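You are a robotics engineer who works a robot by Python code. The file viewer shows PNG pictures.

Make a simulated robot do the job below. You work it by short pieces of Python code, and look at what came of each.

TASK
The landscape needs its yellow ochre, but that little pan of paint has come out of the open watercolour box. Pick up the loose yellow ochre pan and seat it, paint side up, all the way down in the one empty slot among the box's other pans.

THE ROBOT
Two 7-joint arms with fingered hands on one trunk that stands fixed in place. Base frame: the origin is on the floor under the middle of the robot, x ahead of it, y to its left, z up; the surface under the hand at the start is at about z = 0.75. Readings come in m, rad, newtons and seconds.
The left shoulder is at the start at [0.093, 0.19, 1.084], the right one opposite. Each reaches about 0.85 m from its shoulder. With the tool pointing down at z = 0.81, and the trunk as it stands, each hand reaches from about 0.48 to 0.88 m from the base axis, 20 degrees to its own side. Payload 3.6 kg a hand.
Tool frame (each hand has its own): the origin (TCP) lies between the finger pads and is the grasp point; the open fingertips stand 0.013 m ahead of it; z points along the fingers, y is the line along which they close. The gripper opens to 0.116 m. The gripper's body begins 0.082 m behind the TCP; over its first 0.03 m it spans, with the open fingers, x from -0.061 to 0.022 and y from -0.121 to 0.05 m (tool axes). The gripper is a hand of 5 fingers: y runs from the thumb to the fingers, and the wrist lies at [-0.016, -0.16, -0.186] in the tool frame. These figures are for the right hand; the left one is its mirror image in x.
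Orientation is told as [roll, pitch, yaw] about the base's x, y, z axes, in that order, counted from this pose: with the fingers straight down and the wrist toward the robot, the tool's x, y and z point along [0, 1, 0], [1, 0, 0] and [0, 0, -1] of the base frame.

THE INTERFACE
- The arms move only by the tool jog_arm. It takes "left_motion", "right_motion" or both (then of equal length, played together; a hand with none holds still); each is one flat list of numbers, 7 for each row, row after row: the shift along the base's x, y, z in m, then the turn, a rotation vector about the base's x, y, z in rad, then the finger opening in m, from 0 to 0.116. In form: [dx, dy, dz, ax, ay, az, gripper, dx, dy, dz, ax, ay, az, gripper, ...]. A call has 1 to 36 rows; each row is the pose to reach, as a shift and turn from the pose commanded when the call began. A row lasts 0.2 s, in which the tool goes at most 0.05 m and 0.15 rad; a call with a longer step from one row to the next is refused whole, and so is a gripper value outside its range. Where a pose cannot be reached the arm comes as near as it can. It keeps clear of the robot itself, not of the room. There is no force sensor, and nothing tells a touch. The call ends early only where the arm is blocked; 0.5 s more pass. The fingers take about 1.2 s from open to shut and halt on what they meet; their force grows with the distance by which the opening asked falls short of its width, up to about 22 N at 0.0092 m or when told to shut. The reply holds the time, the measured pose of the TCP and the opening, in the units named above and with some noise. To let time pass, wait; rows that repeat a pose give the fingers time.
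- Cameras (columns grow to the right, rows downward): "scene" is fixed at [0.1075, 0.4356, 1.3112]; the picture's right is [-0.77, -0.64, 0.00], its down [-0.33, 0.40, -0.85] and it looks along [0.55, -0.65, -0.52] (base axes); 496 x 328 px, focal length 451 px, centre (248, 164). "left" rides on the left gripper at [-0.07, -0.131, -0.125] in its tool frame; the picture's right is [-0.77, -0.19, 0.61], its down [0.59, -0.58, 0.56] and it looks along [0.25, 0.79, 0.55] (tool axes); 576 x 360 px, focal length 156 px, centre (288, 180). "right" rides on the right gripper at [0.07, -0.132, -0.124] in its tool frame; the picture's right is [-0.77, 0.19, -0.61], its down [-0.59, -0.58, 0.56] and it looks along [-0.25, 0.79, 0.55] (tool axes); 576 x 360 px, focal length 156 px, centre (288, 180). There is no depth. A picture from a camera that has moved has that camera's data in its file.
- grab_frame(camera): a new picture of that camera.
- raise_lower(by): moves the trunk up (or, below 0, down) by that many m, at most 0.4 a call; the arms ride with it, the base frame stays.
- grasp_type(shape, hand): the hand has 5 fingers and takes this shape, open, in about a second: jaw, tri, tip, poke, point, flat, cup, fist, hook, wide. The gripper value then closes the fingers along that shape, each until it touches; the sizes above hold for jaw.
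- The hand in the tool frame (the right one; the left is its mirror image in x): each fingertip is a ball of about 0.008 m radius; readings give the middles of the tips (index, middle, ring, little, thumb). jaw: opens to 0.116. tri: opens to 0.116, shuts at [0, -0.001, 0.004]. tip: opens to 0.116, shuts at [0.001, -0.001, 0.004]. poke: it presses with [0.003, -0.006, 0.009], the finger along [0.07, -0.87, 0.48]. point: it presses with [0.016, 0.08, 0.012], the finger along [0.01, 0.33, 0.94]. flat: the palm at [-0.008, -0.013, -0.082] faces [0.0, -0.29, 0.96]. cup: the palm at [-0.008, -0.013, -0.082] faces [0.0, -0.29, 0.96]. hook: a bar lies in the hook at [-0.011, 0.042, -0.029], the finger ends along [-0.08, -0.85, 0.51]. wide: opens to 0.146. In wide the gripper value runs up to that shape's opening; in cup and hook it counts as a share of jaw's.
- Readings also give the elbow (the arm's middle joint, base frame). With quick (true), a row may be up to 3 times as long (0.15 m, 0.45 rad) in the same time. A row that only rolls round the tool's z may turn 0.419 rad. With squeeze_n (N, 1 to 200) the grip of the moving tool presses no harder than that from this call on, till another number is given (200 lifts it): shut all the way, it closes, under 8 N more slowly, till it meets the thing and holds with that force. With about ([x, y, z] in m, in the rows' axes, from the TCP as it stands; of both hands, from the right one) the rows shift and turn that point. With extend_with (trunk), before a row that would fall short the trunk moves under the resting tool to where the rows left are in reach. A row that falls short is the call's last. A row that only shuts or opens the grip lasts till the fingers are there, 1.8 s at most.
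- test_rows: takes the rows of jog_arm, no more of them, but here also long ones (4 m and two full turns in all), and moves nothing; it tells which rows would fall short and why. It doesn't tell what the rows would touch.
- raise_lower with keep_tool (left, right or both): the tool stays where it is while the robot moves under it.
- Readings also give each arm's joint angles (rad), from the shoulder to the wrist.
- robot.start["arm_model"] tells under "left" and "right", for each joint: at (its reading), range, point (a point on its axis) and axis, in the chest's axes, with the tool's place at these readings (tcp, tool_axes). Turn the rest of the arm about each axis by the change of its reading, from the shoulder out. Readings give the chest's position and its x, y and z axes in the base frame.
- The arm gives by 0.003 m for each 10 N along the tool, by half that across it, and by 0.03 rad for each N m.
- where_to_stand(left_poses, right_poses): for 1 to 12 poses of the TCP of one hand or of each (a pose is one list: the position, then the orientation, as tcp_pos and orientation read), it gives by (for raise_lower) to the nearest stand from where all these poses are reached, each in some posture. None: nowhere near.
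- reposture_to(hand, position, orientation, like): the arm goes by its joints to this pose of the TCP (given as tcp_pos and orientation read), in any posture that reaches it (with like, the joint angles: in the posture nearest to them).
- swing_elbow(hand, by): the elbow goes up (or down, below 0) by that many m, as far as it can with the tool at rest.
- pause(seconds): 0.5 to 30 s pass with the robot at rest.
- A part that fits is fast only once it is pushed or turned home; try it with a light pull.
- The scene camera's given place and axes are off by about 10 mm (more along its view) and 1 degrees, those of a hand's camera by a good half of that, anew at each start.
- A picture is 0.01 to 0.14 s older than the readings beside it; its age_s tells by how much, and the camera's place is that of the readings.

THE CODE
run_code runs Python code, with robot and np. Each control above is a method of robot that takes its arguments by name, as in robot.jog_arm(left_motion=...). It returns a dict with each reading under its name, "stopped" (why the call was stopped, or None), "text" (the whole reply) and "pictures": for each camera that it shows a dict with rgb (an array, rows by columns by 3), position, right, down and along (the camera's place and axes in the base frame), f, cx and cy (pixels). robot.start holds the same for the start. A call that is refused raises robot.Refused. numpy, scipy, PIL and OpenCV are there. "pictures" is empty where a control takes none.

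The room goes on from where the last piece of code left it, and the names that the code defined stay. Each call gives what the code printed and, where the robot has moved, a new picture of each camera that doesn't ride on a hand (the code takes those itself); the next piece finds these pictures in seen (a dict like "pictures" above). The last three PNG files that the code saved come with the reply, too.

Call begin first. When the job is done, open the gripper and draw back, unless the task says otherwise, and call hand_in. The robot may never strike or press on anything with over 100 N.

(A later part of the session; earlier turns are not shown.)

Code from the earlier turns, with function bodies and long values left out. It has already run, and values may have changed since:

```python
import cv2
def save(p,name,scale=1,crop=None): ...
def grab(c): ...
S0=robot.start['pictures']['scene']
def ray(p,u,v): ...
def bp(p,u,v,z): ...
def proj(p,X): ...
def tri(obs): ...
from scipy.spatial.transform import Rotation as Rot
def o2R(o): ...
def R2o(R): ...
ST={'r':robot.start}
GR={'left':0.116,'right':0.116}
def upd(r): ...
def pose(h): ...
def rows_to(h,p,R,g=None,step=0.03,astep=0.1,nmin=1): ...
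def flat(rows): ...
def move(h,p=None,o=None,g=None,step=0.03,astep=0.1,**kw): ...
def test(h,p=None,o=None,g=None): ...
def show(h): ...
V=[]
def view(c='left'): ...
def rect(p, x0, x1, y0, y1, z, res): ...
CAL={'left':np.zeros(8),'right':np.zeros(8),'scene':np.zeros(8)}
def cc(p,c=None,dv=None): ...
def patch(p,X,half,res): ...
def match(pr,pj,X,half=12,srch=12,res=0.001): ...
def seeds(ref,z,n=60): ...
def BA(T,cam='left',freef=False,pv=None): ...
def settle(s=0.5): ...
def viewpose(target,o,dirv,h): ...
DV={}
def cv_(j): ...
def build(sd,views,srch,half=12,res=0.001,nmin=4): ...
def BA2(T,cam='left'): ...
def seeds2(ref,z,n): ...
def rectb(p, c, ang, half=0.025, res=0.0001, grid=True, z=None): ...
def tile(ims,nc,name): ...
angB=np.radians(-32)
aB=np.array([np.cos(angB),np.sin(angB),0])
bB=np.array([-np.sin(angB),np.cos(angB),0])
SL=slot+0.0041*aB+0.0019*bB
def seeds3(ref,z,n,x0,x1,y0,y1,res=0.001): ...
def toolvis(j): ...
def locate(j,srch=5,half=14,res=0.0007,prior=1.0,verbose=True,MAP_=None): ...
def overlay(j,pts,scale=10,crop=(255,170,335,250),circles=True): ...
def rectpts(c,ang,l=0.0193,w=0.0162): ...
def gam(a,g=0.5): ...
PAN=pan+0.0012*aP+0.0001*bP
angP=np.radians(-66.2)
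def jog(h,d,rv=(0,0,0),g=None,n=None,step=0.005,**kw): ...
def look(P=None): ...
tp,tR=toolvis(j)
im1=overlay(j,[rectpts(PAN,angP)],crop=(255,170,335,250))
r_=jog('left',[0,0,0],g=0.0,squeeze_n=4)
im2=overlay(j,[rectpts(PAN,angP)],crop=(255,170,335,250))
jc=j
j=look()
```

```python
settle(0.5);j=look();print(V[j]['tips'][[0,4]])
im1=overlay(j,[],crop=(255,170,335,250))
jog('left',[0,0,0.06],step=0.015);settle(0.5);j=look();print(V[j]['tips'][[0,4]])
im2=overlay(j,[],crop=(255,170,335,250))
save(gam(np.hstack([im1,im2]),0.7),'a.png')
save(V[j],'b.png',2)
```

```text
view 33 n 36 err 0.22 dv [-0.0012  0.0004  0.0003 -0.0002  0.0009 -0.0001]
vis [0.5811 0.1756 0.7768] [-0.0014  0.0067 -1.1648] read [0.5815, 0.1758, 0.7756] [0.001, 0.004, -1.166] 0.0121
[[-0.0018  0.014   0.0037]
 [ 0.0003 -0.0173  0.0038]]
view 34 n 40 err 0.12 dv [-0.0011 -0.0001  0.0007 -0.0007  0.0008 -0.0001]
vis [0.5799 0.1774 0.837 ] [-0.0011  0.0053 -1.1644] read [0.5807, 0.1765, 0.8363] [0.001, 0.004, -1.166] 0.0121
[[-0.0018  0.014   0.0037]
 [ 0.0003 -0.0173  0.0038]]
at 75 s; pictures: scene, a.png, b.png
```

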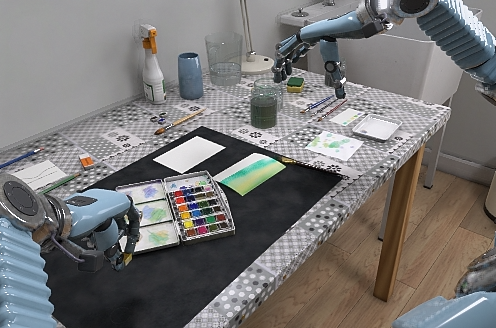

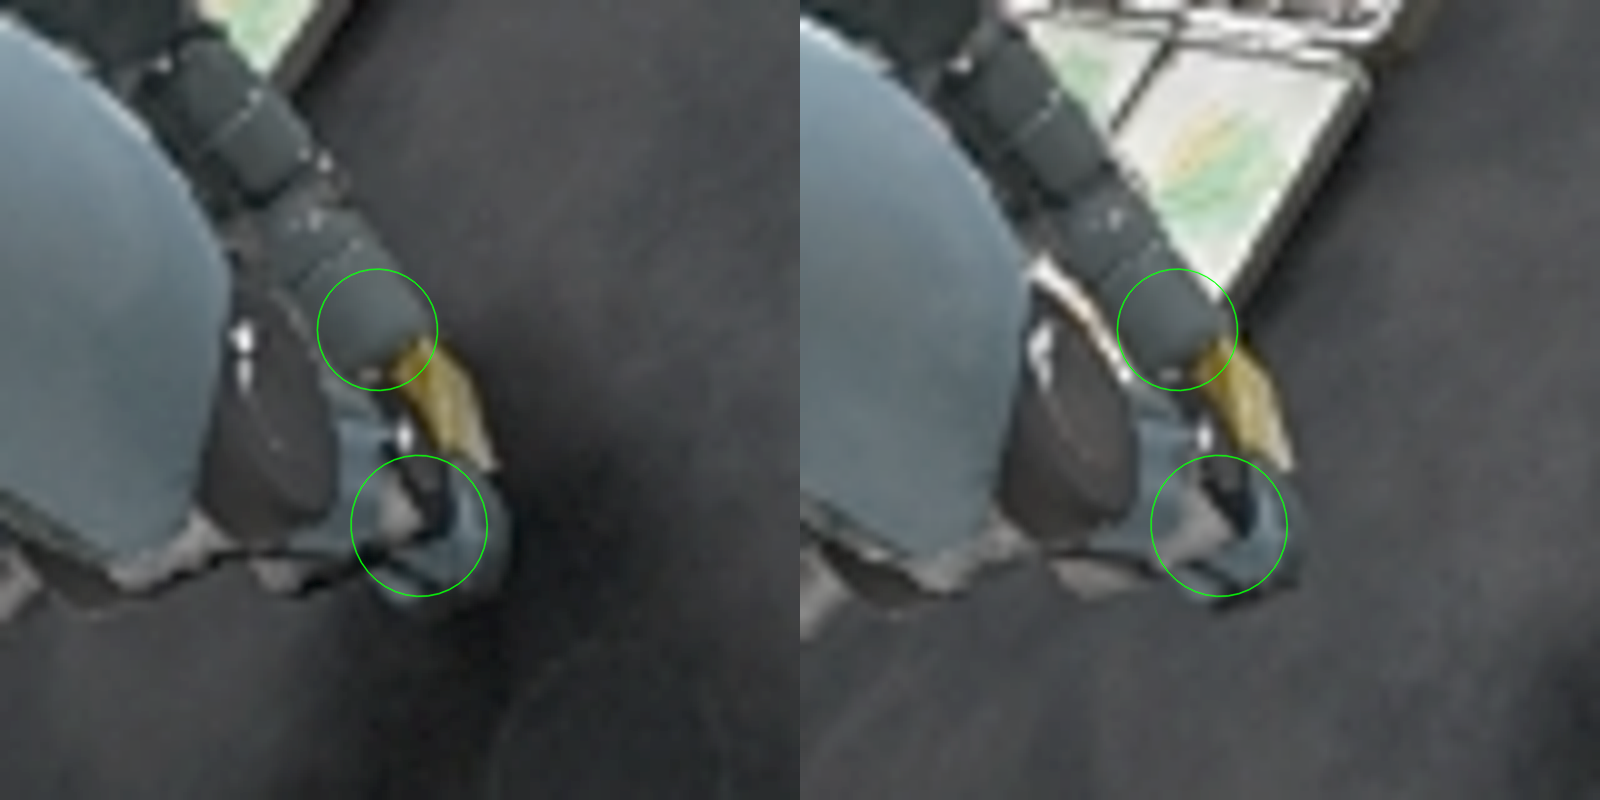

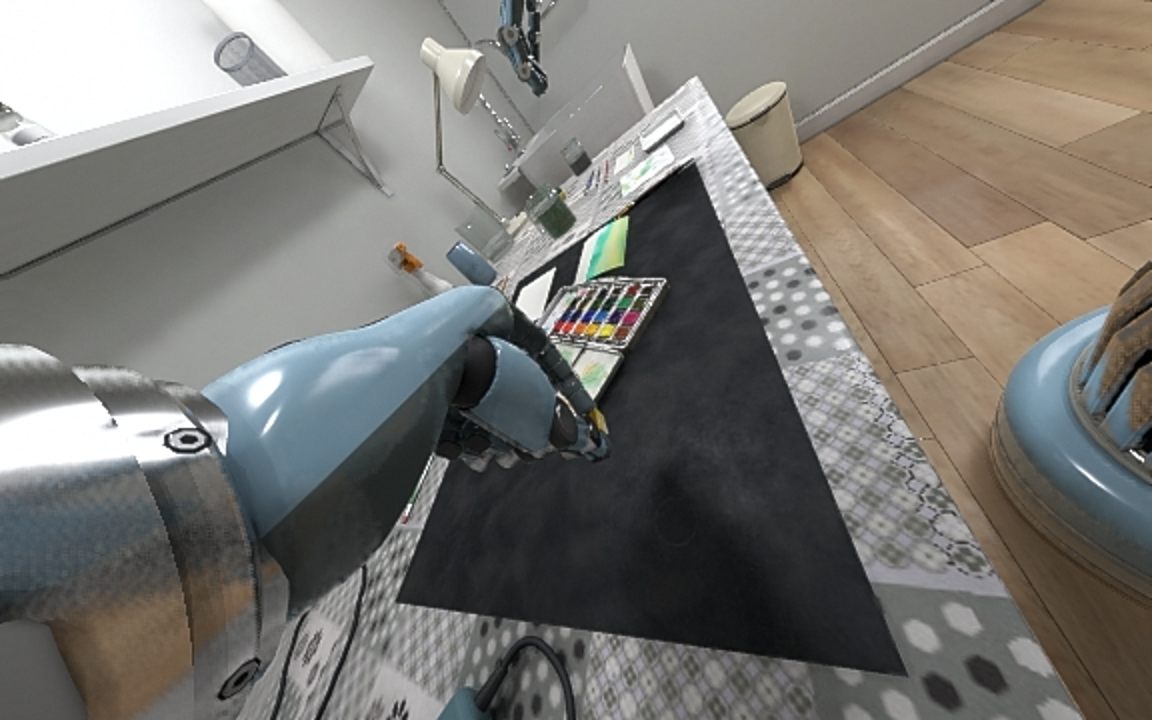

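```python
S1=dict(S0);S1['cam']='scene'
print('jar',bp(S0,263,126,0.75),'brush',bp(S0,285,160,0.755),bp(S0,352,178,0.755),'landscape',bp(S0,286,166,0.75),bp(S0,243,196,0.75))
camTR=np.array([0.07,-0.132,-0.124])
def rpose(campos,o): return np.array(campos)-o2R(o)@camTR
for o_ in ([0,-0.65,0.35],[0,-0.5,0.35],[-0.2,-0.65,0.4]):
    cam=SL-0.11*bB;cam[2]=0.84
    p_=rpose(cam,o_);R=o2R(o_)
    d=R.T@(SL-cam);al=d@[-0.25,0.79,0.55];print(o_,p_,'wrist',p_+R@[-0.016,-0.16,-0.186],'px',288+156*d@[-0.77,0.19,-0.61]/al,180+156*d@[-0.59,-0.58,0.56]/al)
    print(test('right',p_,o_))
```

```text
jar [ 0.7943 -0.4497  0.75  ] brush [ 0.6351 -0.3331  0.755 ] [ 0.473 -0.366  0.755] landscape [ 0.6218 -0.3191  0.75  ] [ 0.6206 -0.1608  0.75  ]
[0, -0.65, 0.35] [ 0.8054 -0.1618  0.8212] wrist [ 0.5855 -0.2591  0.8724] px 0.4509546193773417 205.55853006705738
every row is in reach
right fingertips at the last pose, as now bent (base frame): [[0.855, -0.134, 0.858], [0.861, -0.152, 0.858], [0.865, -0.17, 0.862], [0.859, -0.189, 0.878], [0.758, -0.179, 0.778]]
[0, -0.5, 0.35] [ 0.8009 -0.1635  0.7945] wrist [ 0.5907 -0.2573  0.881 ] px 54.354666690333744 175.98767285268514
every row is in reach
right fingertips at the last pose, as now bent (base frame): [[0.855, -0.134, 0.823], [0.861, -0.152, 0.823], [0.865, -0.17, 0.827], [0.862, -0.188, 0.845], [0.748, -0.183, 0.76]]
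[-0.2, -0.65, 0.4] [ 0.8053 -0.1774  0.8342] wrist [ 0.5763 -0.2512  0.885 ] px -63.371853209923984 155.4822808545733
every row is in reach
right fingertips at the last pose, as now bent (base frame): [[0.855, -0.148, 0.87], [0.86, -0.166, 0.873], [0.862, -0.183, 0.88], [0.853, -0.199, 0.898], [0.759, -0.197, 0.792]]
at 75 s; pictures: scene
```

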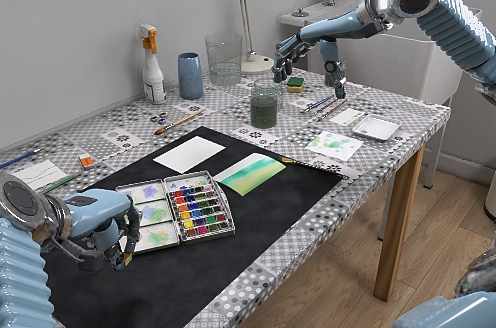

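```python
r_=upd(robot.grasp_type(shape='fist',hand='right'));print(r_['right_gripper_width'],r_['right_fingertips'])
oR=[0,-0.58,0.45];cam=SL-0.115*bB+0.005*aB;cam[2]=0.845
pR=rpose(cam,oR);print(pR)
print(test('right',pR+[-0.03,-0.03,0.07],oR))
move('right',pR+[-0.03,-0.03,0.07],oR);settle(0.6);show('right');show('left')
p=view('right');jr0=len(V)-1;save(p,'a.png',2)
```

```text
0.0001 [[0.0075, -0.0206, -0.0491], [-0.0105, -0.0273, -0.0465], [-0.0258, -0.0298, -0.053], [-0.0382, -0.0325, -0.0578], [0.0267, 0.0298, -0.0263]]
[ 0.8048 -0.1502  0.8136]
every row is in reach
right fingertips at the last pose, as now bent (base frame): [[0.732, -0.192, 0.914], [0.736, -0.21, 0.909], [0.738, -0.227, 0.912], [0.739, -0.239, 0.915], [0.773, -0.151, 0.923]]
right [0.7749, -0.1802, 0.8845] [-0.003, -0.578, 0.447] 0.0001 q [0.852, 0.826, -0.449, 1.342, 1.248, -0.298, -0.274] elb [0.2915, -0.375, 0.9299] t 79.9
left [0.5811, 0.1767, 0.8355] [0.001, 0.004, -1.166] 0.0116 q [0.798, 1.004, -0.349, 1.564, 1.691, -1.21, -0.773] elb [0.2652, 0.4213, 0.9604] t 79.9
at 80 s; pictures: scene, a.png
```

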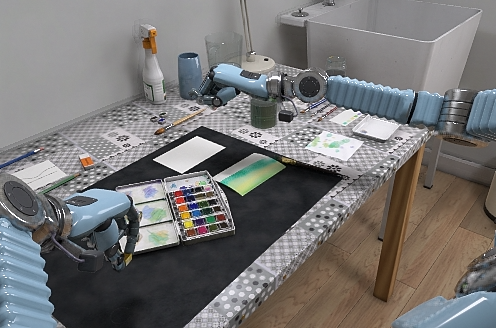

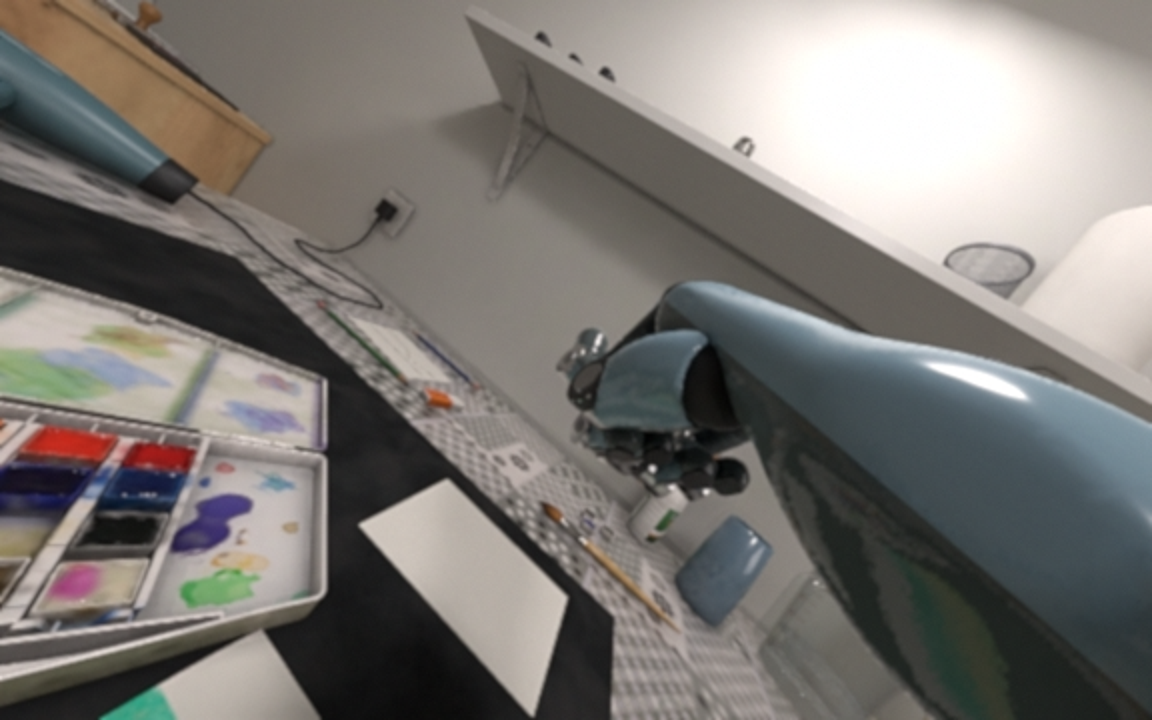

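```python
oR=[0,-0.45,0.5];cam=SL-0.115*bB+0.003*aB;cam[2]=0.85
pR=rpose(cam,oR);print(pR)
print(test('right',pR,oR))
move('right',pR+[0,0,0.03],oR);settle(0.6);p=view('right');jr1=len(V)-1
move('right',pR,oR,step=0.01);settle(0.6);show('right')
p=view('right');jr2=len(V)-1;save(p,'a.png',2)
for jj in (23,jr0,jr1,jr2): locate(jj,srch=14,half=14,res=0.001,prior=10)
```

```text
[ 0.7973 -0.1423  0.7958]
every row is in reach
right fingertips at the last pose, as now bent (base frame): [[0.752, -0.163, 0.827], [0.761, -0.174, 0.832], [0.762, -0.191, 0.836], [0.766, -0.203, 0.841], [0.795, -0.119, 0.842]]
right [0.7994, -0.1452, 0.798] [0.003, -0.45, 0.501] 0.0001 q [0.956, 0.637, -0.501, 0.997, 1.583, -0.354, -0.756] elb [0.3244, -0.32, 0.9216] t 84.0
view 23 n 110 err 0.25 dv [ 0.0195 -0.0037 -0.0009 -0.0101  0.0116  0.0062]
few 0
few 1
few 1
at 84 s; pictures: scene, a.png
```

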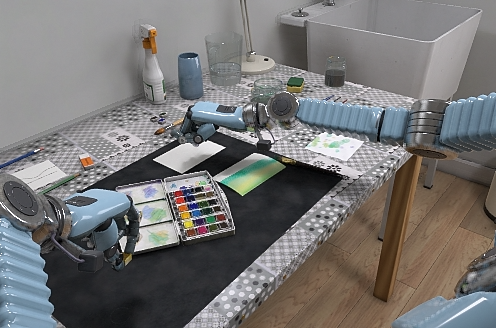

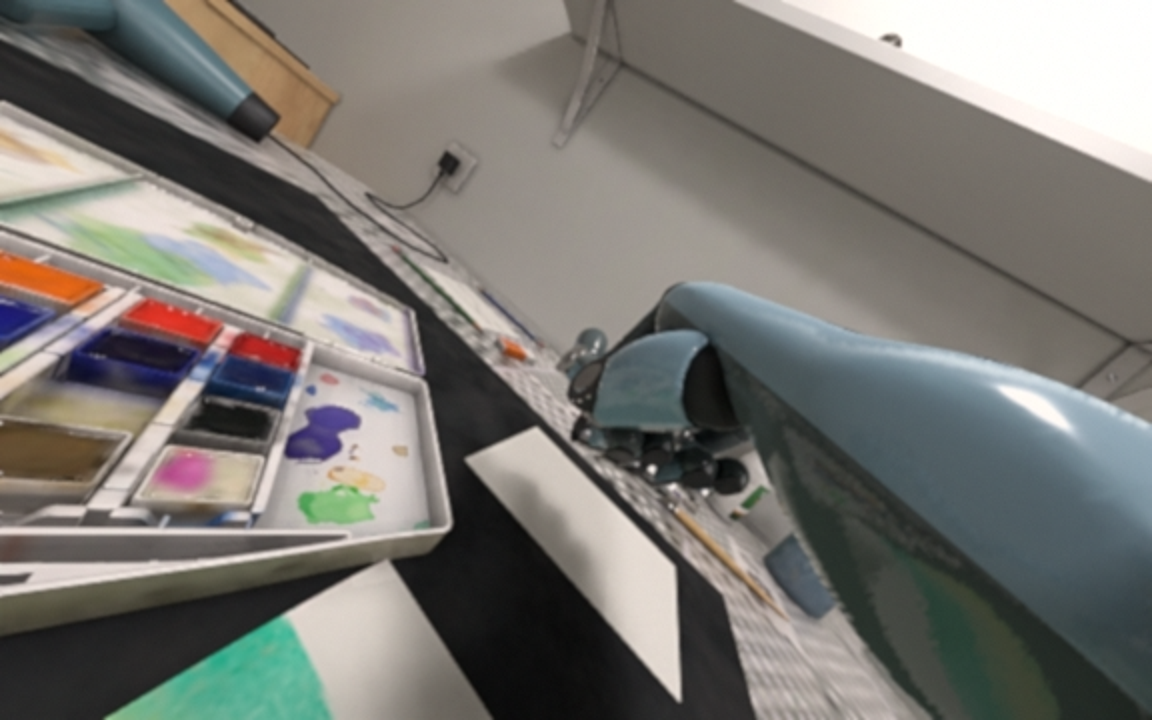

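```python
def absorb(j):
    p=V[j];A=np.stack([p['right'],p['down'],p['along']],1);q=cv_(j);B=np.stack([q['right'],q['down'],q['along']],1)
    c=np.r_[A.T@(q['position']-p['position']),Rot.from_matrix(A.T@B).as_rotvec(),0,0];return c
CAL['right']=absorb(23);print(CAL['right'])
for jj in (23,jr0,jr1,jr2): DV.pop(jj,None)
for jj in (jr0,jr1,jr2): locate(jj,srch=14,half=14,res=0.0007,prior=10);print(absorb(jj))
tile([rectb(cv_(jj),SL,angB,0.05,0.0002) for jj in (jr1,jr2,15)],3,'a.png')
```

```text
[ 0.0059 -0.0086  0.017  -0.007  -0.0045 -0.0143  0.      0.    ]
view 35 n 53 err 0.26 dv [-0.0001 -0.0007 -0.002   0.0091  0.0029  0.0051]
[ 0.0053 -0.0066  0.0168 -0.0045 -0.0095 -0.0051  0.      0.    ]
view 36 n 54 err 0.41 dv [ 0.0011 -0.0025 -0.0011  0.0056  0.0084  0.0062]
[ 0.0073 -0.0061  0.0175 -0.0075 -0.0144 -0.0079  0.      0.    ]
view 37 n 48 err 0.39 dv [-0.0003 -0.0025 -0.0005  0.0072  0.0052  0.0037]
[ 0.0073 -0.0066  0.0161 -0.0063 -0.0104 -0.0068  0.      0.    ]
at 84 s; pictures: a.png
```

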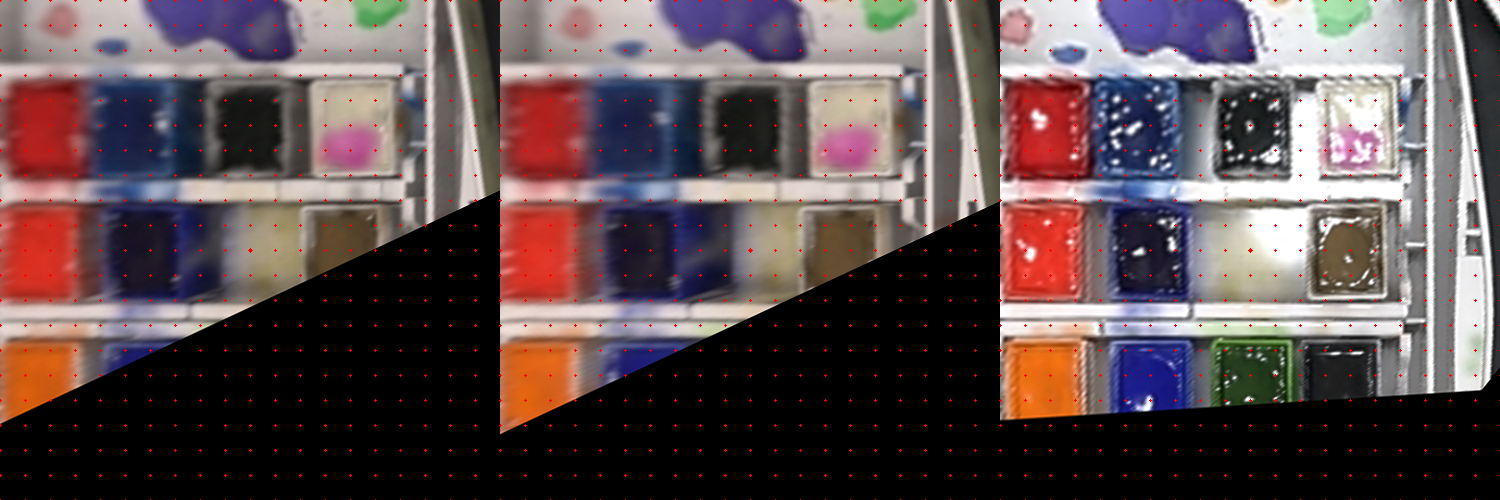

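```python
CAL['right']=np.mean([absorb(jj) for jj in (jr0,jr1,jr2)],0)
for jj in (jr0,jr1,jr2): DV.pop(jj,None)
pc=cc(V[jr2]);camTR=V[jr2]['tR'].T@(pc['position']-V[jr2]['tp']);ATR=V[jr2]['tR'].T@np.stack([pc['right'],pc['down'],pc['along']],1)
print(camTR,(pc['position']-SL)@aB,(pc['position']-SL)@bB,pc['position'])
oR=[0,-0.45,0.5];cam=SL-0.115*bB-0.003*aB;cam[2]=0.84
pR=rpose(cam,oR);d=(o2R(oR)@ATR).T@(SL-cam);print(pR,288+155.6*d[0]/d[2],180+155.6*d[1]/d[2])
move('right',pR,oR,step=0.01);settle(0.5);show('right')
tp,tR=toolvis(jc);panT=tR.T@(PAN-tp);print('pan in tool',panT)
panT=np.array([0.0003,-0.0008,0.005]);dyaw=angP-R2o(tR)[2];print(dyaw)
oS=[0,0.004,angB-dyaw];RS=o2R(oS);pS=SL-RS@panT   # pan's top level with the rails
print(pS);print(test('left',pS+[0,0,0.05],oS))
move('left',pS+[-0.03,0.06,0.07],oS,step=0.02,astep=0.06)
move('left',pS+[0,0,0.04],oS,step=0.015);settle(0.6);show('left');show('right')
j=look();p=view('right');jr=len(V)-1;locate(jr,srch=8,prior=3)
save(p,'a.png',2);save(gam(overlay(j,[],crop=(255,170,335,250)),0.7),'b.png')
```

```text
[ 0.0664 -0.1139 -0.1213] 0.018465997086316334 -0.10326334257052273 [ 0.6314 -0.1619  0.8579]
[ 0.7751 -0.1443  0.7803] 130.12389049907821 175.79426356213995
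right [0.7758, -0.1437, 0.7788] [-0.004, -0.449, 0.503] 0.0001 q [0.876, 0.67, -0.534, 1.114, 1.485, -0.295, -0.635] elb [0.306, -0.3362, 0.9077] t 85.6
pan in tool [ 0.0006 -0.0012  0.0051]
0.0082667566918877
[ 0.671  -0.0653  0.7685]
every row is in reach
left fingertips at the last pose, as now bent (base frame): [[0.684, -0.073, 0.814], [0.659, -0.046, 0.87], [0.663, -0.03, 0.88], [0.668, -0.019, 0.887], [0.658, -0.056, 0.815]]
left [0.6776, -0.065, 0.8091] [-0.005, 0.005, -0.556] 0.0119 q [1.091, 0.482, -0.716, 1.635, 0.576, -1.152, 0.503] elb [0.3543, 0.2628, 0.9252] t 91.2
right [0.7837, -0.1447, 0.7756] [-0.012, -0.455, 0.524] 0.0001 q [0.813, 0.752, -0.546, 1.29, 1.339, -0.262, -0.45] elb [0.2874, -0.3638, 0.9073] t 91.2
view 38 n 40 err 0.2 dv [-0.0001 -0.0001  0.0006 -0.0016 -0.0008 -0.0023]
vis [ 0.6776 -0.0657  0.8086] [-0.0051  0.0014 -0.5597] read [0.6776, -0.065, 0.8091] [-0.005, 0.005, -0.556] 0.0119
view 39 n 36 err 0.5 dv [ 0.0004  0.0011 -0.001   0.0144 -0.0002 -0.0021]
at 91 s; pictures: scene, a.png, b.png
```

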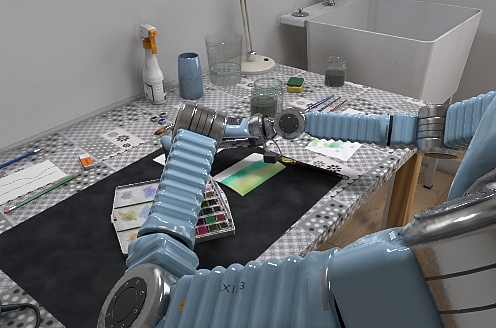

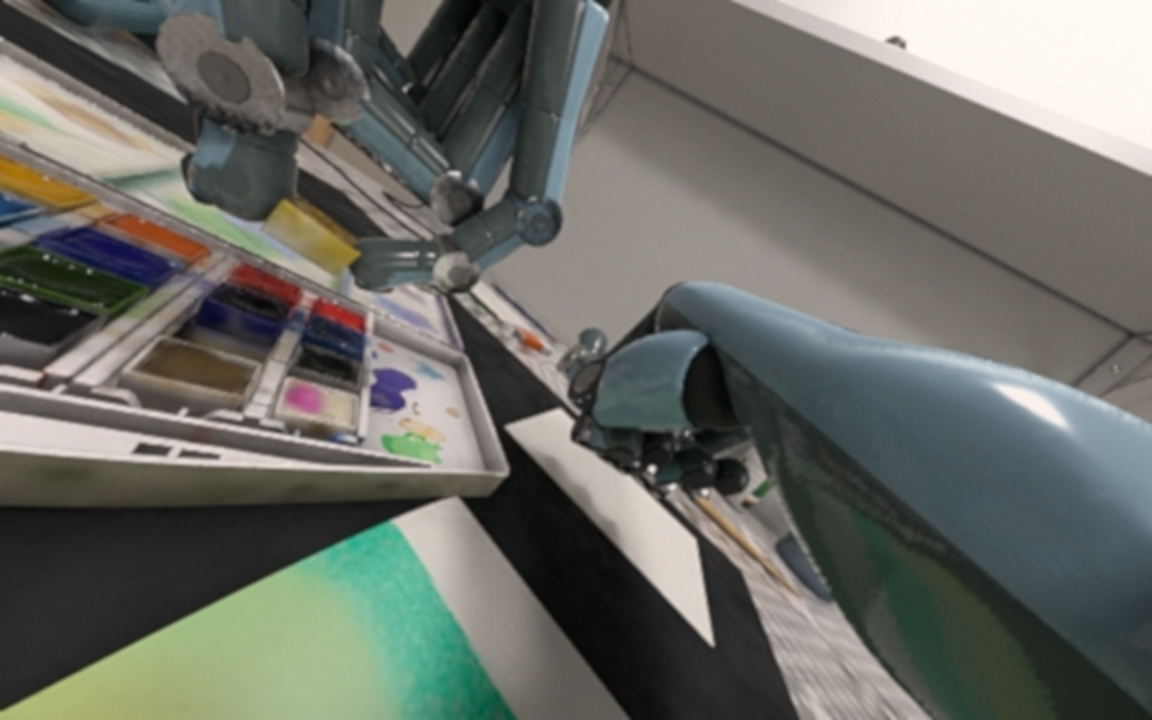

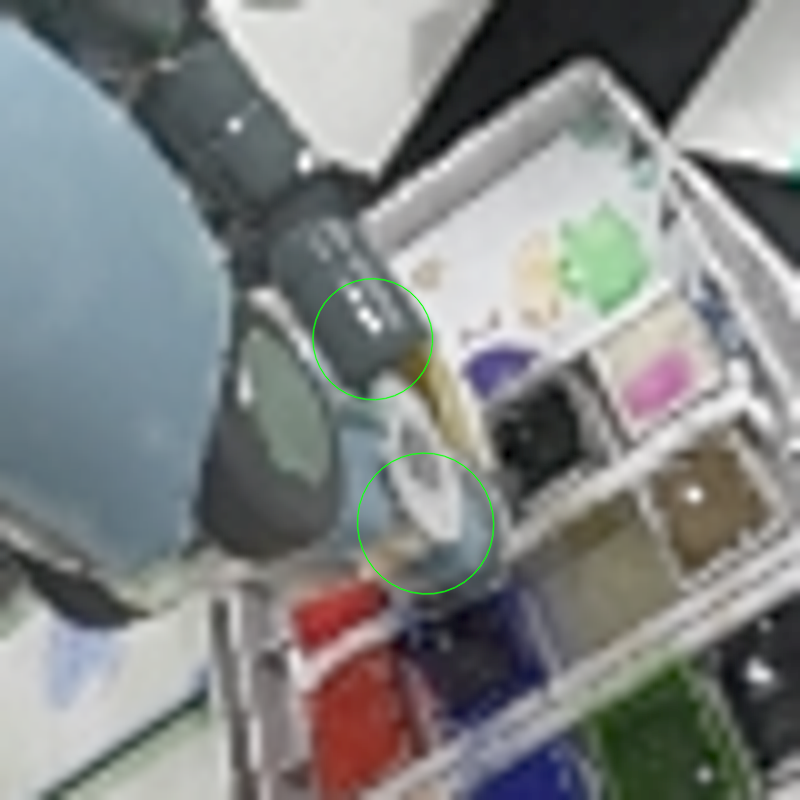

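```python
settle(1.5);show('left');show('right');print(ST['r']['chest position'],ST['r']['chest axes'],ST['r']['trunk travel left (down, up)'])
def side(p,boff,zc=0.78,ha=0.035,hz=0.035,res=0.00008,grid=True):
    ka=(np.arange(int(2*ha/res))+0.5)*res-ha;kz=(np.arange(int(2*hz/res))+0.5)*res-hz
    c=SL+boff*bB;c=np.array([c[0],c[1],zc])
    G=c+ka[None,:,None]*aB-kz[:,None,None]*np.array([0,0,1.])
    uv=proj(p,G).astype(np.float32)-0.5
    im=gam(cv2.remap(np.ascontiguousarray(p['rgb']),uv[...,0],uv[...,1],cv2.INTER_CUBIC),0.75)
    if grid:
        for a in np.arange(-0.03,0.0301,0.005):
            for z in np.arange(0.75,0.83,0.005):
                cv2.circle(im,(int(round((a+ha)/res)),int(round((zc+hz-z)/res))),3 if abs(a)<1e-6 else 2,(255,0,0),-1)
        for a in (-0.0102,0.0102):
            cv2.line(im,(int(round((a+ha)/res)),int((zc+hz-0.7635)/res)),(int(round((a+ha)/res)),int((zc+hz-0.754)/res)),(0,255,0),1)
    return im
def panbox(c,R,l=0.0193,w=0.0162,h=0.0101,t=0.0009):
    # R: columns b (short), a (long), down
    top=[c+R@[s*w/2,u*l/2,0] for s,u in((1,1),(1,-1),(-1,-1),(-1,1))]
    bot=[c+R@[s*(w/2-t),u*(l/2-t),h] for s,u in((1,1),(1,-1),(-1,-1),(-1,1))]
    return [np.array(top),np.array(bot)]+[np.array([a,b]) for a,b in zip(top,bot)]
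j=look();p=view('right');jr=len(V)-1;locate(jr,srch=8,prior=3)
tp,tR=toolvis(j);c=tp+tR@panT;print('pan by left',(c-SL)@aB,(c-SL)@bB,c[2])
save(side(cv_(jr),(c-SL)@bB-0.0081,0.79),'a.png')
u,v=proj(cv_(jr),c).astype(int)
save(gam(overlay(jr,panbox(c,tR),12,(u-40,v-30,u+40,v+40),False),0.75),'b.png')
```

```text
left [0.6725, -0.0656, 0.8102] [-0.003, 0.008, -0.563] 0.0119 q [1.068, 0.499, -0.712, 1.752, 0.545, -1.218, 0.545] elb [0.3513, 0.2677, 0.9252] t 92.7
right [0.778, -0.144, 0.78] [0.001, -0.464, 0.526] 0.0001 q [0.717, 0.747, -0.428, 1.431, 1.192, -0.325, -0.354] elb [0.2643, -0.3689, 0.8929] t 92.7
[0.1181, -0.0007, 1.0876] [[0.9703, 0.0001, -0.2419], [0.0, 1.0, 0.0005], [0.2419, -0.0005, 0.9703]] [-0.275, 0.487]
view 40 n 41 err 0.16 dv [ 0.0014  0.0004 -0.0004  0.0003  0.0003  0.0037]
vis [ 0.6727 -0.0655  0.8101] [-0.0029  0.0092 -0.5608] read [0.6725, -0.0656, 0.8102] [-0.003, 0.008, -0.563] 0.0119
view 41 n 38 err 0.37 dv [ 0.0001 -0.0001 -0.0012  0.0032 -0.0023 -0.0008]
pan by left 0.0015837385016455657 0.0006522600868346088 0.8050863102170844
at 93 s; pictures: scene, a.png, b.png
```

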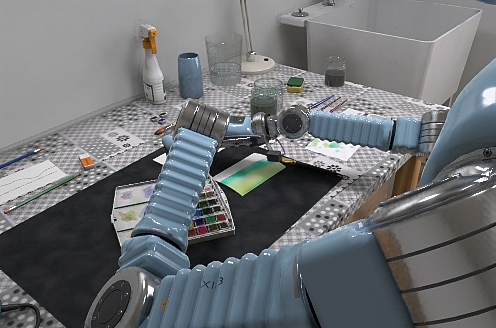

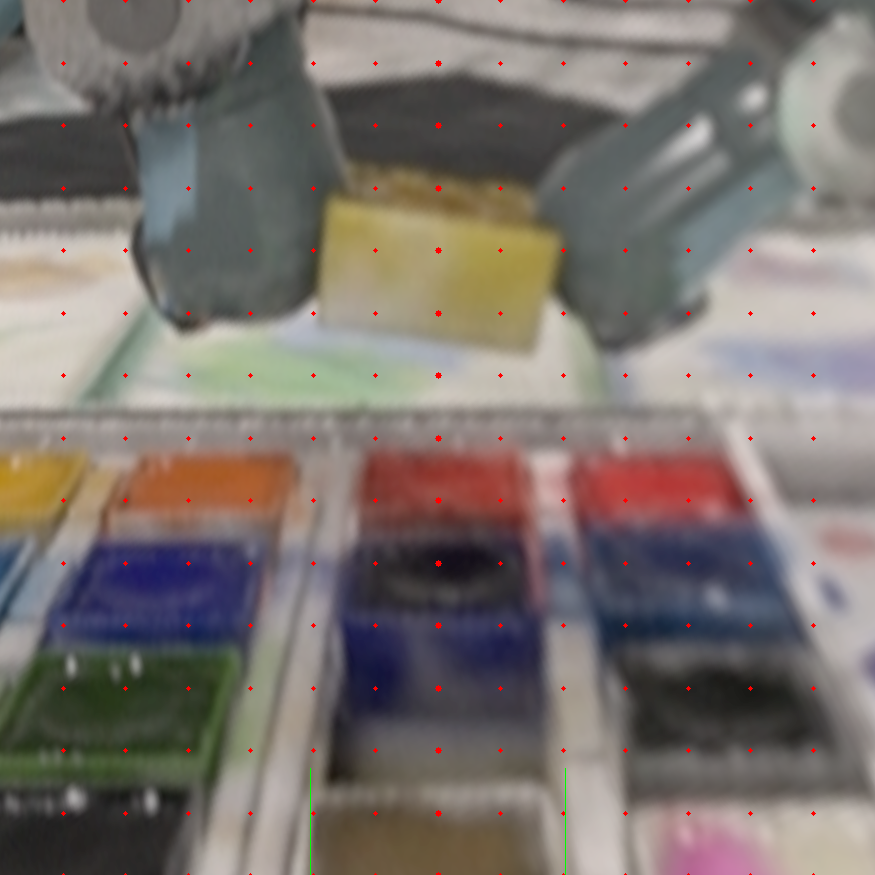

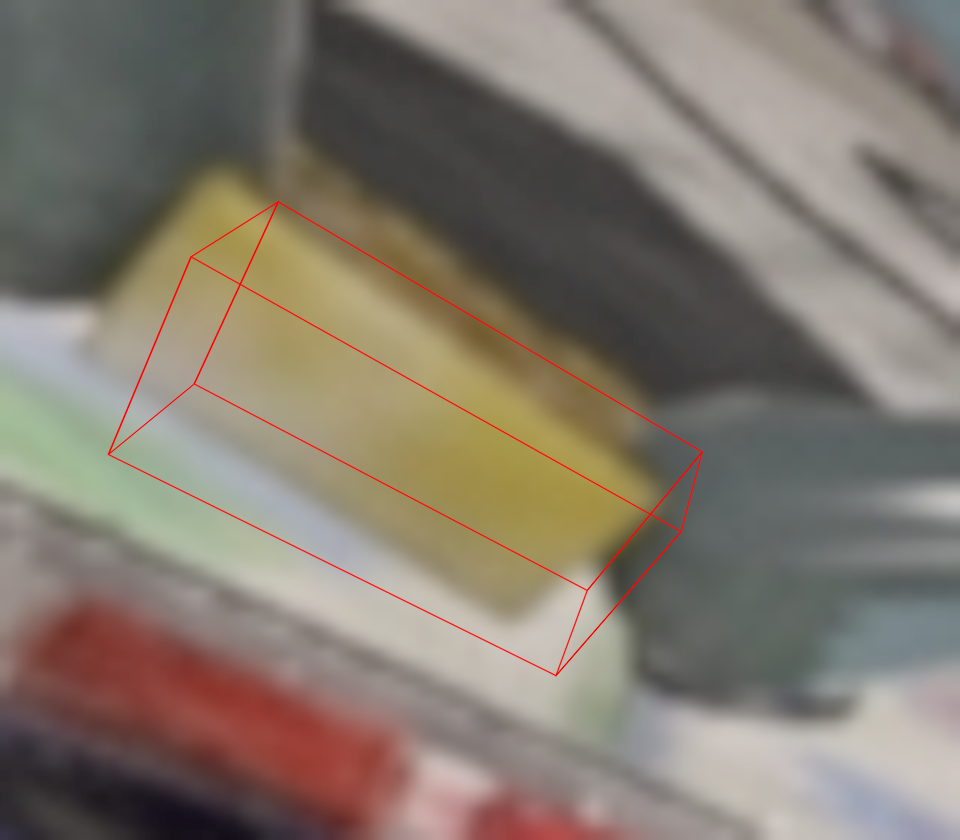

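```python
for i in range(3):
    settle(1.0);r_=ST['r'];print(r_['chest position'],r_['chest axes'][0],r_['left_tcp_pos'],r_['right_tcp_pos'])
def both(zc=0.775,name='a.png',boff=None):
    j=look();p=view('right');jr=len(V)-1;locate(jr,srch=8,prior=3)
    tp,tR=toolvis(j);c=tp+tR@panT;print('nominal pan by left a,b,z',np.round([(c-SL)@aB,(c-SL)@bB,c[2]],4),'tips',V[j]['tips'][[0,4]].tolist())
    im=side(cv_(jr),(c-SL)@bB-0.0081 if boff is None else boff,zc,0.035,0.025)
    im2=gam(overlay(j,[rectpts(SL,angB,0.0204,0.0233)],8,(260,170,340,248),False),0.75)[:im.shape[0]]
    im=im[:im2.shape[0]]
    save(np.hstack([im,im2]),name);return j,jr
j=look();tp,tR=toolvis(j);c=tp+tR@panT
d=SL-c;d[2]=-0.022
jog('left',d,step=0.005);settle(1.0);print(ST['r']['chest position'])
j,jr=both()
```

```text
[0.0973, -0.0004, 1.0857] [0.9747, 0.0, -0.2236] [0.662, -0.0736, 0.8199] [0.7711, -0.1359, 0.7899]
[0.0681, -0.001, 1.0827] [0.9804, 0.0001, -0.1971] [0.6688, -0.066, 0.8125] [0.7723, -0.1423, 0.7827]
[0.0683, -0.0006, 1.0835] [0.9802, 0.0001, -0.198] [0.6745, -0.0662, 0.8095] [0.7802, -0.1446, 0.7784]
view 42 n 40 err 0.2 dv [-0.0011 -0.001   0.0002 -0.0019  0.0004  0.0015]
vis [ 0.6742 -0.066   0.8095] [-0.0005  0.003  -0.5614] read [0.6745, -0.0662, 0.8095] [-0.001, 0.003, -0.561] 0.0119
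[0.0784, -0.0003, 1.085]
view 43 n 32 err 0.15 dv [-0.0005 -0.001   0.0003 -0.0018  0.0001 -0.0005]
vis [ 0.6647 -0.0662  0.7905] [-0.0041  0.0067 -0.5713] read [0.6652, -0.0648, 0.79] [-0.002, 0.006, -0.569] 0.0119
view 44 n 22 err 0.37 dv [-0.001   0.0003 -0.0029  0.0033 -0.0096  0.0001]
nominal pan by left a,b,z [-0.0049 -0.0041  0.7855] tips [[-0.0003, 0.014, 0.0046], [-0.0004, -0.0172, 0.0042]]
at 99 s; pictures: scene, a.png
```

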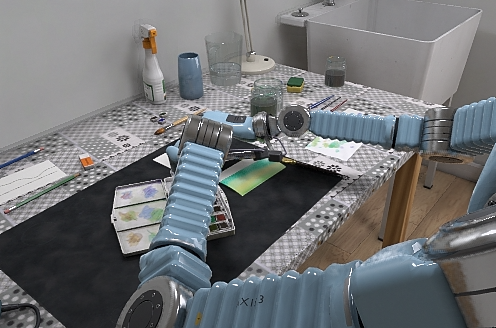

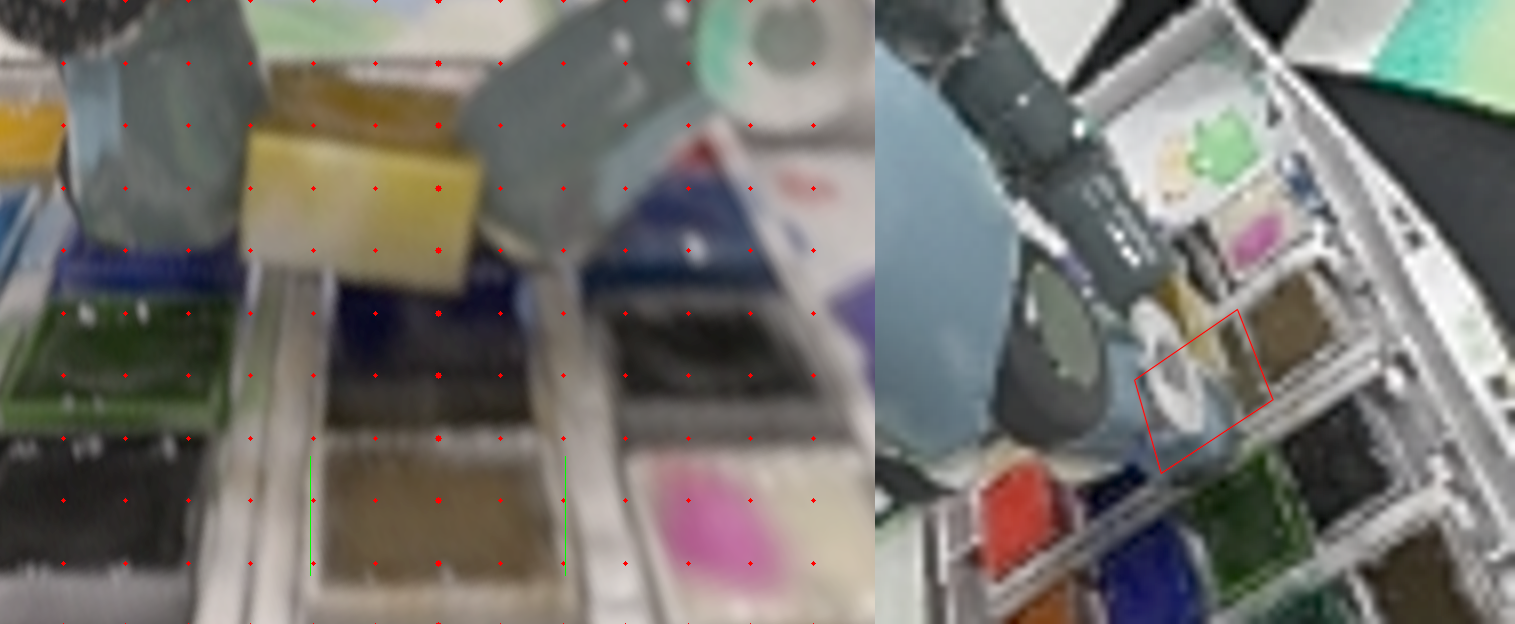

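```python
def watch(n=4,s=0.7):
    for i in range(n):
        settle(s);r_=ST['r'];print(r_['time_s'],r_['chest position'],r_['chest axes'][0][2],'L',r_['left_tcp_pos'],'R',r_['right_tcp_pos'],r_['right_joint angles'])
r_=jog('left',[0,0,0.025],step=0.0125);print(r_['text'])
r_=jog('right',-0.035*bB+[0,0,0.025],step=0.015);print(r_['text'][:200])
watch(7)
```

```text
time_s: 101.1
left_tcp_pos: [0.6698, -0.0634, 0.8115]
left_orientation: [-0.004, 0.006, -0.565]
left_gripper_width: 0.0119
left_shape: tip
left_fingertips: [[-0.0003, 0.014, 0.0046], [0.0091, -0.0211, -0.0519], [0.0262, -0.026, -0.061], [0.0366, -0.0267, -0.0695], [-0.0004, -0.0172, 0.0042]]
left_joint angles: [1.093, 0.469, -0.703, 1.59, 0.599, -1.138, 0.464]
left_elbow: [0.3564, 0.2569, 0.9272]
right_tcp_pos: [0.78, -0.1423, 0.778]
right_orientation: [-0.003, -0.46, 0.509]
right_gripper_width: 0.0001
right_shape: fist
right_fingertips: [[0.004, -0.0317, -0.0499], [-0.0098, -0.0273, -0.053], [-0.0258, -0.0323, -0.0607], [-0.038, -0.0321, -0.0653], [0.0218, 0.0282, -0.0383]]
right_joint angles: [0.84, 0.719, -0.543, 1.215, 1.417, -0.272, -0.534]
right_elbow: [0.2958, -0.3537, 0.9044]
left joints allow a turn about the tool's z of: [0.873, -1.396]
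trunk travel left (down, up): [-0.275, 0.487]
chest position: [0.0789, -0.0002, 1.0851]
chest axes: [[0.9786, 0.0001, -0.2059], [0.0, 1.0, 0.0003], [0.2059, -0.0003, 0.9786]]
time_s: 103.1
left_tcp_pos: [0.6612, -0.0649, 0.816]
left_orientation: [-0.002, 0.007, -0.567]
left_gripper_width: 0.0119
left_shape: tip
left_fingertips: [[-0.0003, 0.014, 0.0046], [0.0091, -0.0211, 
103.8 [0.0594, -0.001, 1.0832] -0.1885 L [0.6685, -0.0631, 0.8114] R [0.7599, -0.1743, 0.803] [0.831, 0.799, -0.534, 1.258, 1.443, -0.318, -0.496]
104.5 [0.0713, -0.0004, 1.0841] -0.1998 L [0.6693, -0.063, 0.8104] R [0.7624, -0.1728, 0.803] [0.808, 0.826, -0.531, 1.314, 1.391, -0.307, -0.429]
105.2 [0.0756, 0.0, 1.0842] -0.2028 L [0.6668, -0.0639, 0.8125] R [0.7588, -0.173, 0.8055] [0.794, 0.84, -0.527, 1.353, 1.346, -0.305, -0.377]
105.9 [0.0674, 0.0004, 1.0829] -0.1963 L [0.6654, -0.0637, 0.8134] R [0.7563, -0.1727, 0.8058] [0.801, 0.831, -0.529, 1.33, 1.379, -0.309, -0.415]
106.6 [0.0557, -0.001, 1.0824] -0.1865 L [0.6632, -0.065, 0.8127] R [0.7573, -0.1736, 0.806] [0.826, 0.805, -0.532, 1.269, 1.443, -0.316, -0.494]
107.3 [0.0606, -0.0002, 1.0824] -0.1891 L [0.6668, -0.0643, 0.8118] R [0.7594, -0.1726, 0.8039] [0.827, 0.803, -0.536, 1.269, 1.419, -0.311, -0.468]
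108.0 [0.0655, -0.0002, 1.0837] -0.1937 L [0.6672, -0.064, 0.8123] R [0.7605, -0.174, 0.8031] [0.817, 0.813, -0.532, 1.293, 1.398, -0.307, -0.442]
at 108 s; pictures: scene
```

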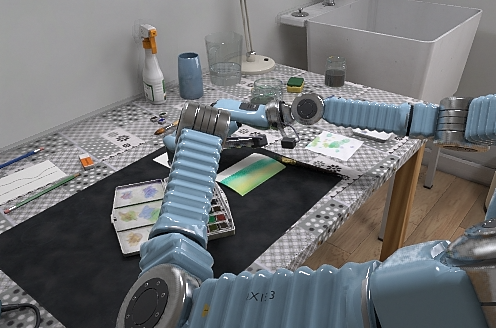

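```python
watch(12,0.8)
```

```text
108.8 [0.066, -0.0001, 1.0831] -0.1948 L [0.6662, -0.063, 0.8119] R [0.7587, -0.174, 0.8039] [0.81, 0.822, -0.531, 1.312, 1.374, -0.305, -0.412]
109.6 [0.0622, -0.0004, 1.0838] -0.1911 L [0.6663, -0.0631, 0.813] R [0.759, -0.1734, 0.8049] [0.82, 0.813, -0.532, 1.29, 1.403, -0.309, -0.445]
110.4 [0.0578, -0.0001, 1.0827] -0.1876 L [0.6651, -0.0639, 0.8117] R [0.758, -0.1732, 0.8046] [0.827, 0.805, -0.536, 1.271, 1.419, -0.311, -0.466]
111.2 [0.0574, -0.0001, 1.0826] -0.1871 L [0.6656, -0.0641, 0.8113] R [0.7583, -0.1731, 0.8042] [0.829, 0.801, -0.536, 1.265, 1.422, -0.311, -0.471]
112.0 [0.0595, -0.0007, 1.0835] -0.1891 L [0.667, -0.0634, 0.8107] R [0.7587, -0.1728, 0.8041] [0.826, 0.805, -0.534, 1.272, 1.419, -0.309, -0.468]
112.8 [0.0624, -0.0012, 1.0844] -0.191 L [0.667, -0.0635, 0.8111] R [0.759, -0.1733, 0.8042] [0.82, 0.81, -0.534, 1.283, 1.41, -0.307, -0.457]
113.6 [0.0628, -0.0012, 1.0844] -0.1914 L [0.6661, -0.0634, 0.8118] R [0.7589, -0.1733, 0.8043] [0.819, 0.812, -0.534, 1.286, 1.408, -0.307, -0.454]
114.4 [0.0624, -0.0, 1.0842] -0.1905 L [0.6659, -0.0633, 0.8118] R [0.7585, -0.1732, 0.8045] [0.82, 0.81, -0.534, 1.283, 1.41, -0.307, -0.457]
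115.2 [0.06, -0.0011, 1.0843] -0.1893 L [0.6659, -0.0633, 0.8116] R [0.7583, -0.173, 0.8044] [0.822, 0.806, -0.534, 1.276, 1.415, -0.309, -0.464]
116.0 [0.0595, -0.0011, 1.0843] -0.1889 L [0.666, -0.0633, 0.8115] R [0.7584, -0.1729, 0.8043] [0.824, 0.805, -0.534, 1.274, 1.419, -0.309, -0.468]
116.8 [0.0599, -0.0011, 1.0843] -0.1893 L [0.6661, -0.0635, 0.8115] R [0.7586, -0.1729, 0.8042] [0.824, 0.806, -0.534, 1.276, 1.417, -0.309, -0.466]
117.6 [0.061, -0.0007, 1.083] -0.19 L [0.6661, -0.0634, 0.8116] R [0.7587, -0.1731, 0.8042] [0.822, 0.808, -0.534, 1.278, 1.414, -0.309, -0.463]
at 118 s; pictures: scene
```

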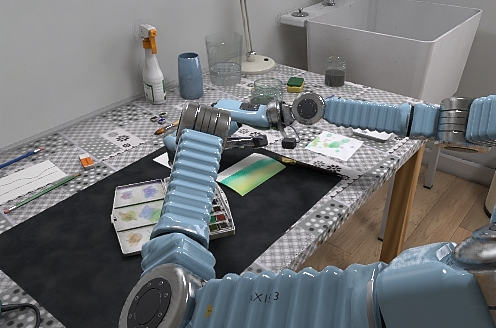

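```python
panT=np.array([0.0003,-0.0017,0.0025])
j=look();tp,tR=toolvis(j)
Rt=Rot.from_rotvec(-0.05*bB).as_matrix()@o2R([0,0.0,angB-0.004])
rv=Rot.from_matrix(Rt@tR.T).as_rotvec()
tgt=SL+[0,0,0.0185]-Rt@panT
print(tgt-tp,rv)
jog('left',tgt-tp,rv,step=0.004);watch(4)
j,jr=both()
```

```text
view 45 n 44 err 0.14 dv [ 0.0009 -0.0001  0.0001 -0.0007 -0.0007  0.001 ]
vis [ 0.6668 -0.0639  0.8118] [-0.0024  0.0073 -0.5642] read [0.6661, -0.0634, 0.8116] [-0.002, 0.011, -0.564] 0.0119
[ 0.0048 -0.0018 -0.0272] [-0.0284 -0.0498  0.0018]
120.8 [0.0556, 0.0001, 1.0826] -0.1857 L [0.6739, -0.0674, 0.7856] R [0.7576, -0.1742, 0.8037] [0.829, 0.799, -0.536, 1.26, 1.431, -0.311, -0.482]
121.5 [0.0557, 0.0001, 1.0826] -0.1859 L [0.674, -0.0675, 0.7857] R [0.7577, -0.174, 0.8037] [0.829, 0.799, -0.536, 1.262, 1.429, -0.311, -0.482]
122.2 [0.0557, 0.0001, 1.0826] -0.1859 L [0.674, -0.0675, 0.7856] R [0.7577, -0.1741, 0.8037] [0.829, 0.799, -0.536, 1.262, 1.429, -0.311, -0.482]
122.9 [0.0557, 0.0001, 1.0826] -0.1859 L [0.674, -0.0675, 0.7856] R [0.7577, -0.1741, 0.8037] [0.829, 0.799, -0.536, 1.262, 1.429, -0.311, -0.482]
view 46 n 39 err 0.18 dv [ 0.0001 -0.0001  0.0001 -0.0006 -0.0005  0.0023]
vis [ 0.6736 -0.0668  0.7848] [ 0.0049 -0.0519 -0.5562] read [0.674, -0.0675, 0.7856] [0.006, -0.05, -0.557] 0.0119
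view 47 n 35 err 0.38 dv [ 0.0006 -0.0008 -0.002   0.0005 -0.004   0.0012]
nominal pan by left a,b,z [0.0022 0.0001 0.7822] tips [[-0.0003, 0.014, 0.0046], [-0.0004, -0.0172, 0.0042]]
at 123 s; pictures: scene, a.png
```

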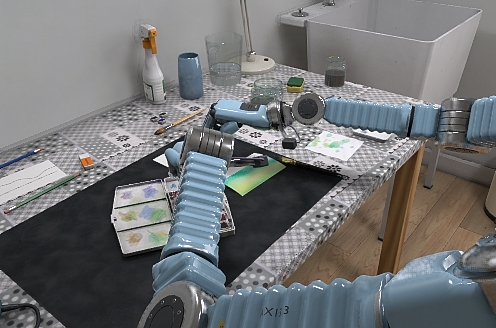

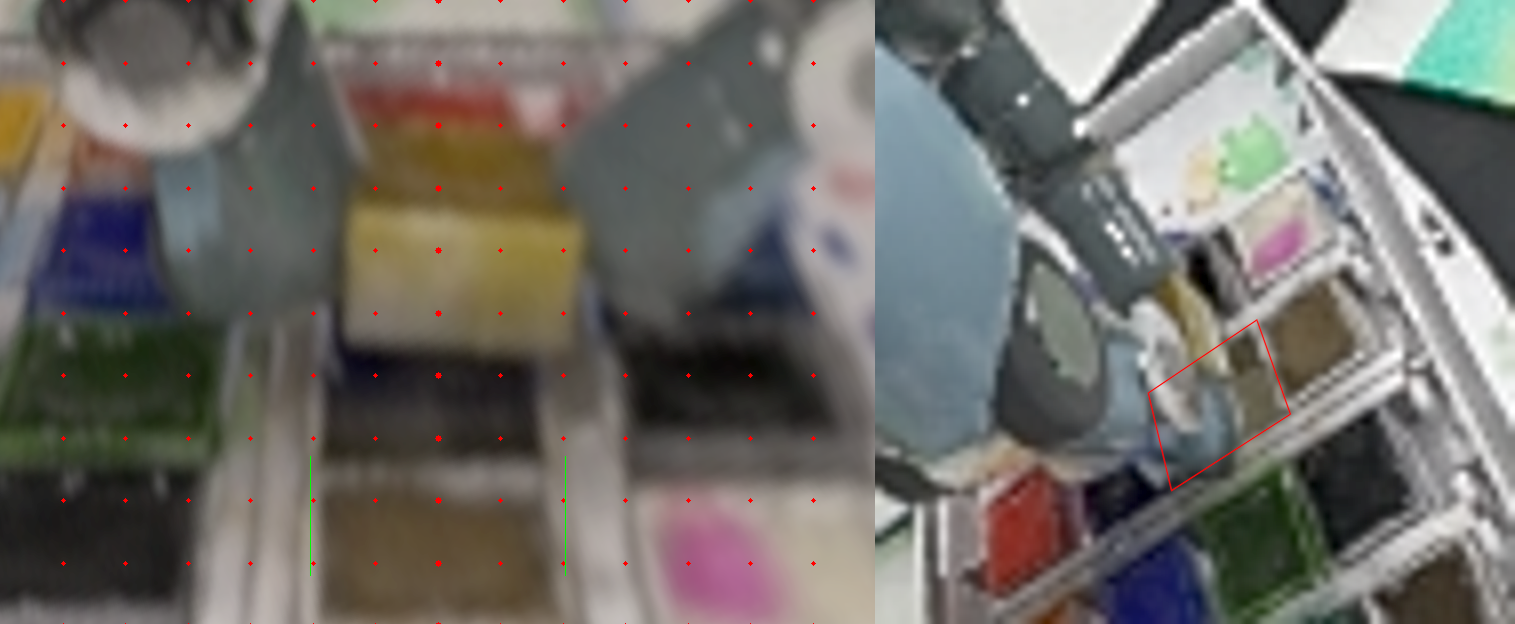

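```python
jog('left',-0.0019*aB+[0,0,-0.005],step=0.002);watch(2)
j,jr=both()
```

```text
124.7 [0.0557, 0.0002, 1.0824] -0.186 L [0.6727, -0.0661, 0.7803] R [0.7576, -0.174, 0.8038] [0.829, 0.799, -0.536, 1.262, 1.428, -0.311, -0.48]
125.4 [0.0557, 0.0002, 1.0824] -0.186 L [0.6727, -0.0661, 0.7803] R [0.7576, -0.174, 0.8038] [0.829, 0.799, -0.536, 1.262, 1.428, -0.311, -0.48]
view 48 n 37 err 0.14 dv [-0.      0.0003 -0.0012 -0.0008  0.0003  0.0023]
vis [ 0.6728 -0.0662  0.7797] [ 0.005  -0.0505 -0.5563] read [0.6727, -0.0661, 0.7803] [0.005, -0.05, -0.558] 0.012
view 49 n 30 err 0.36 dv [ 0.0004 -0.001  -0.0021  0.0024 -0.0051  0.0005]
nominal pan by left a,b,z [0.0013 0.0002 0.7771] tips [[-0.0003, 0.014, 0.0046], [-0.0004, -0.0172, 0.0042]]
at 125 s; pictures: scene, a.png
```

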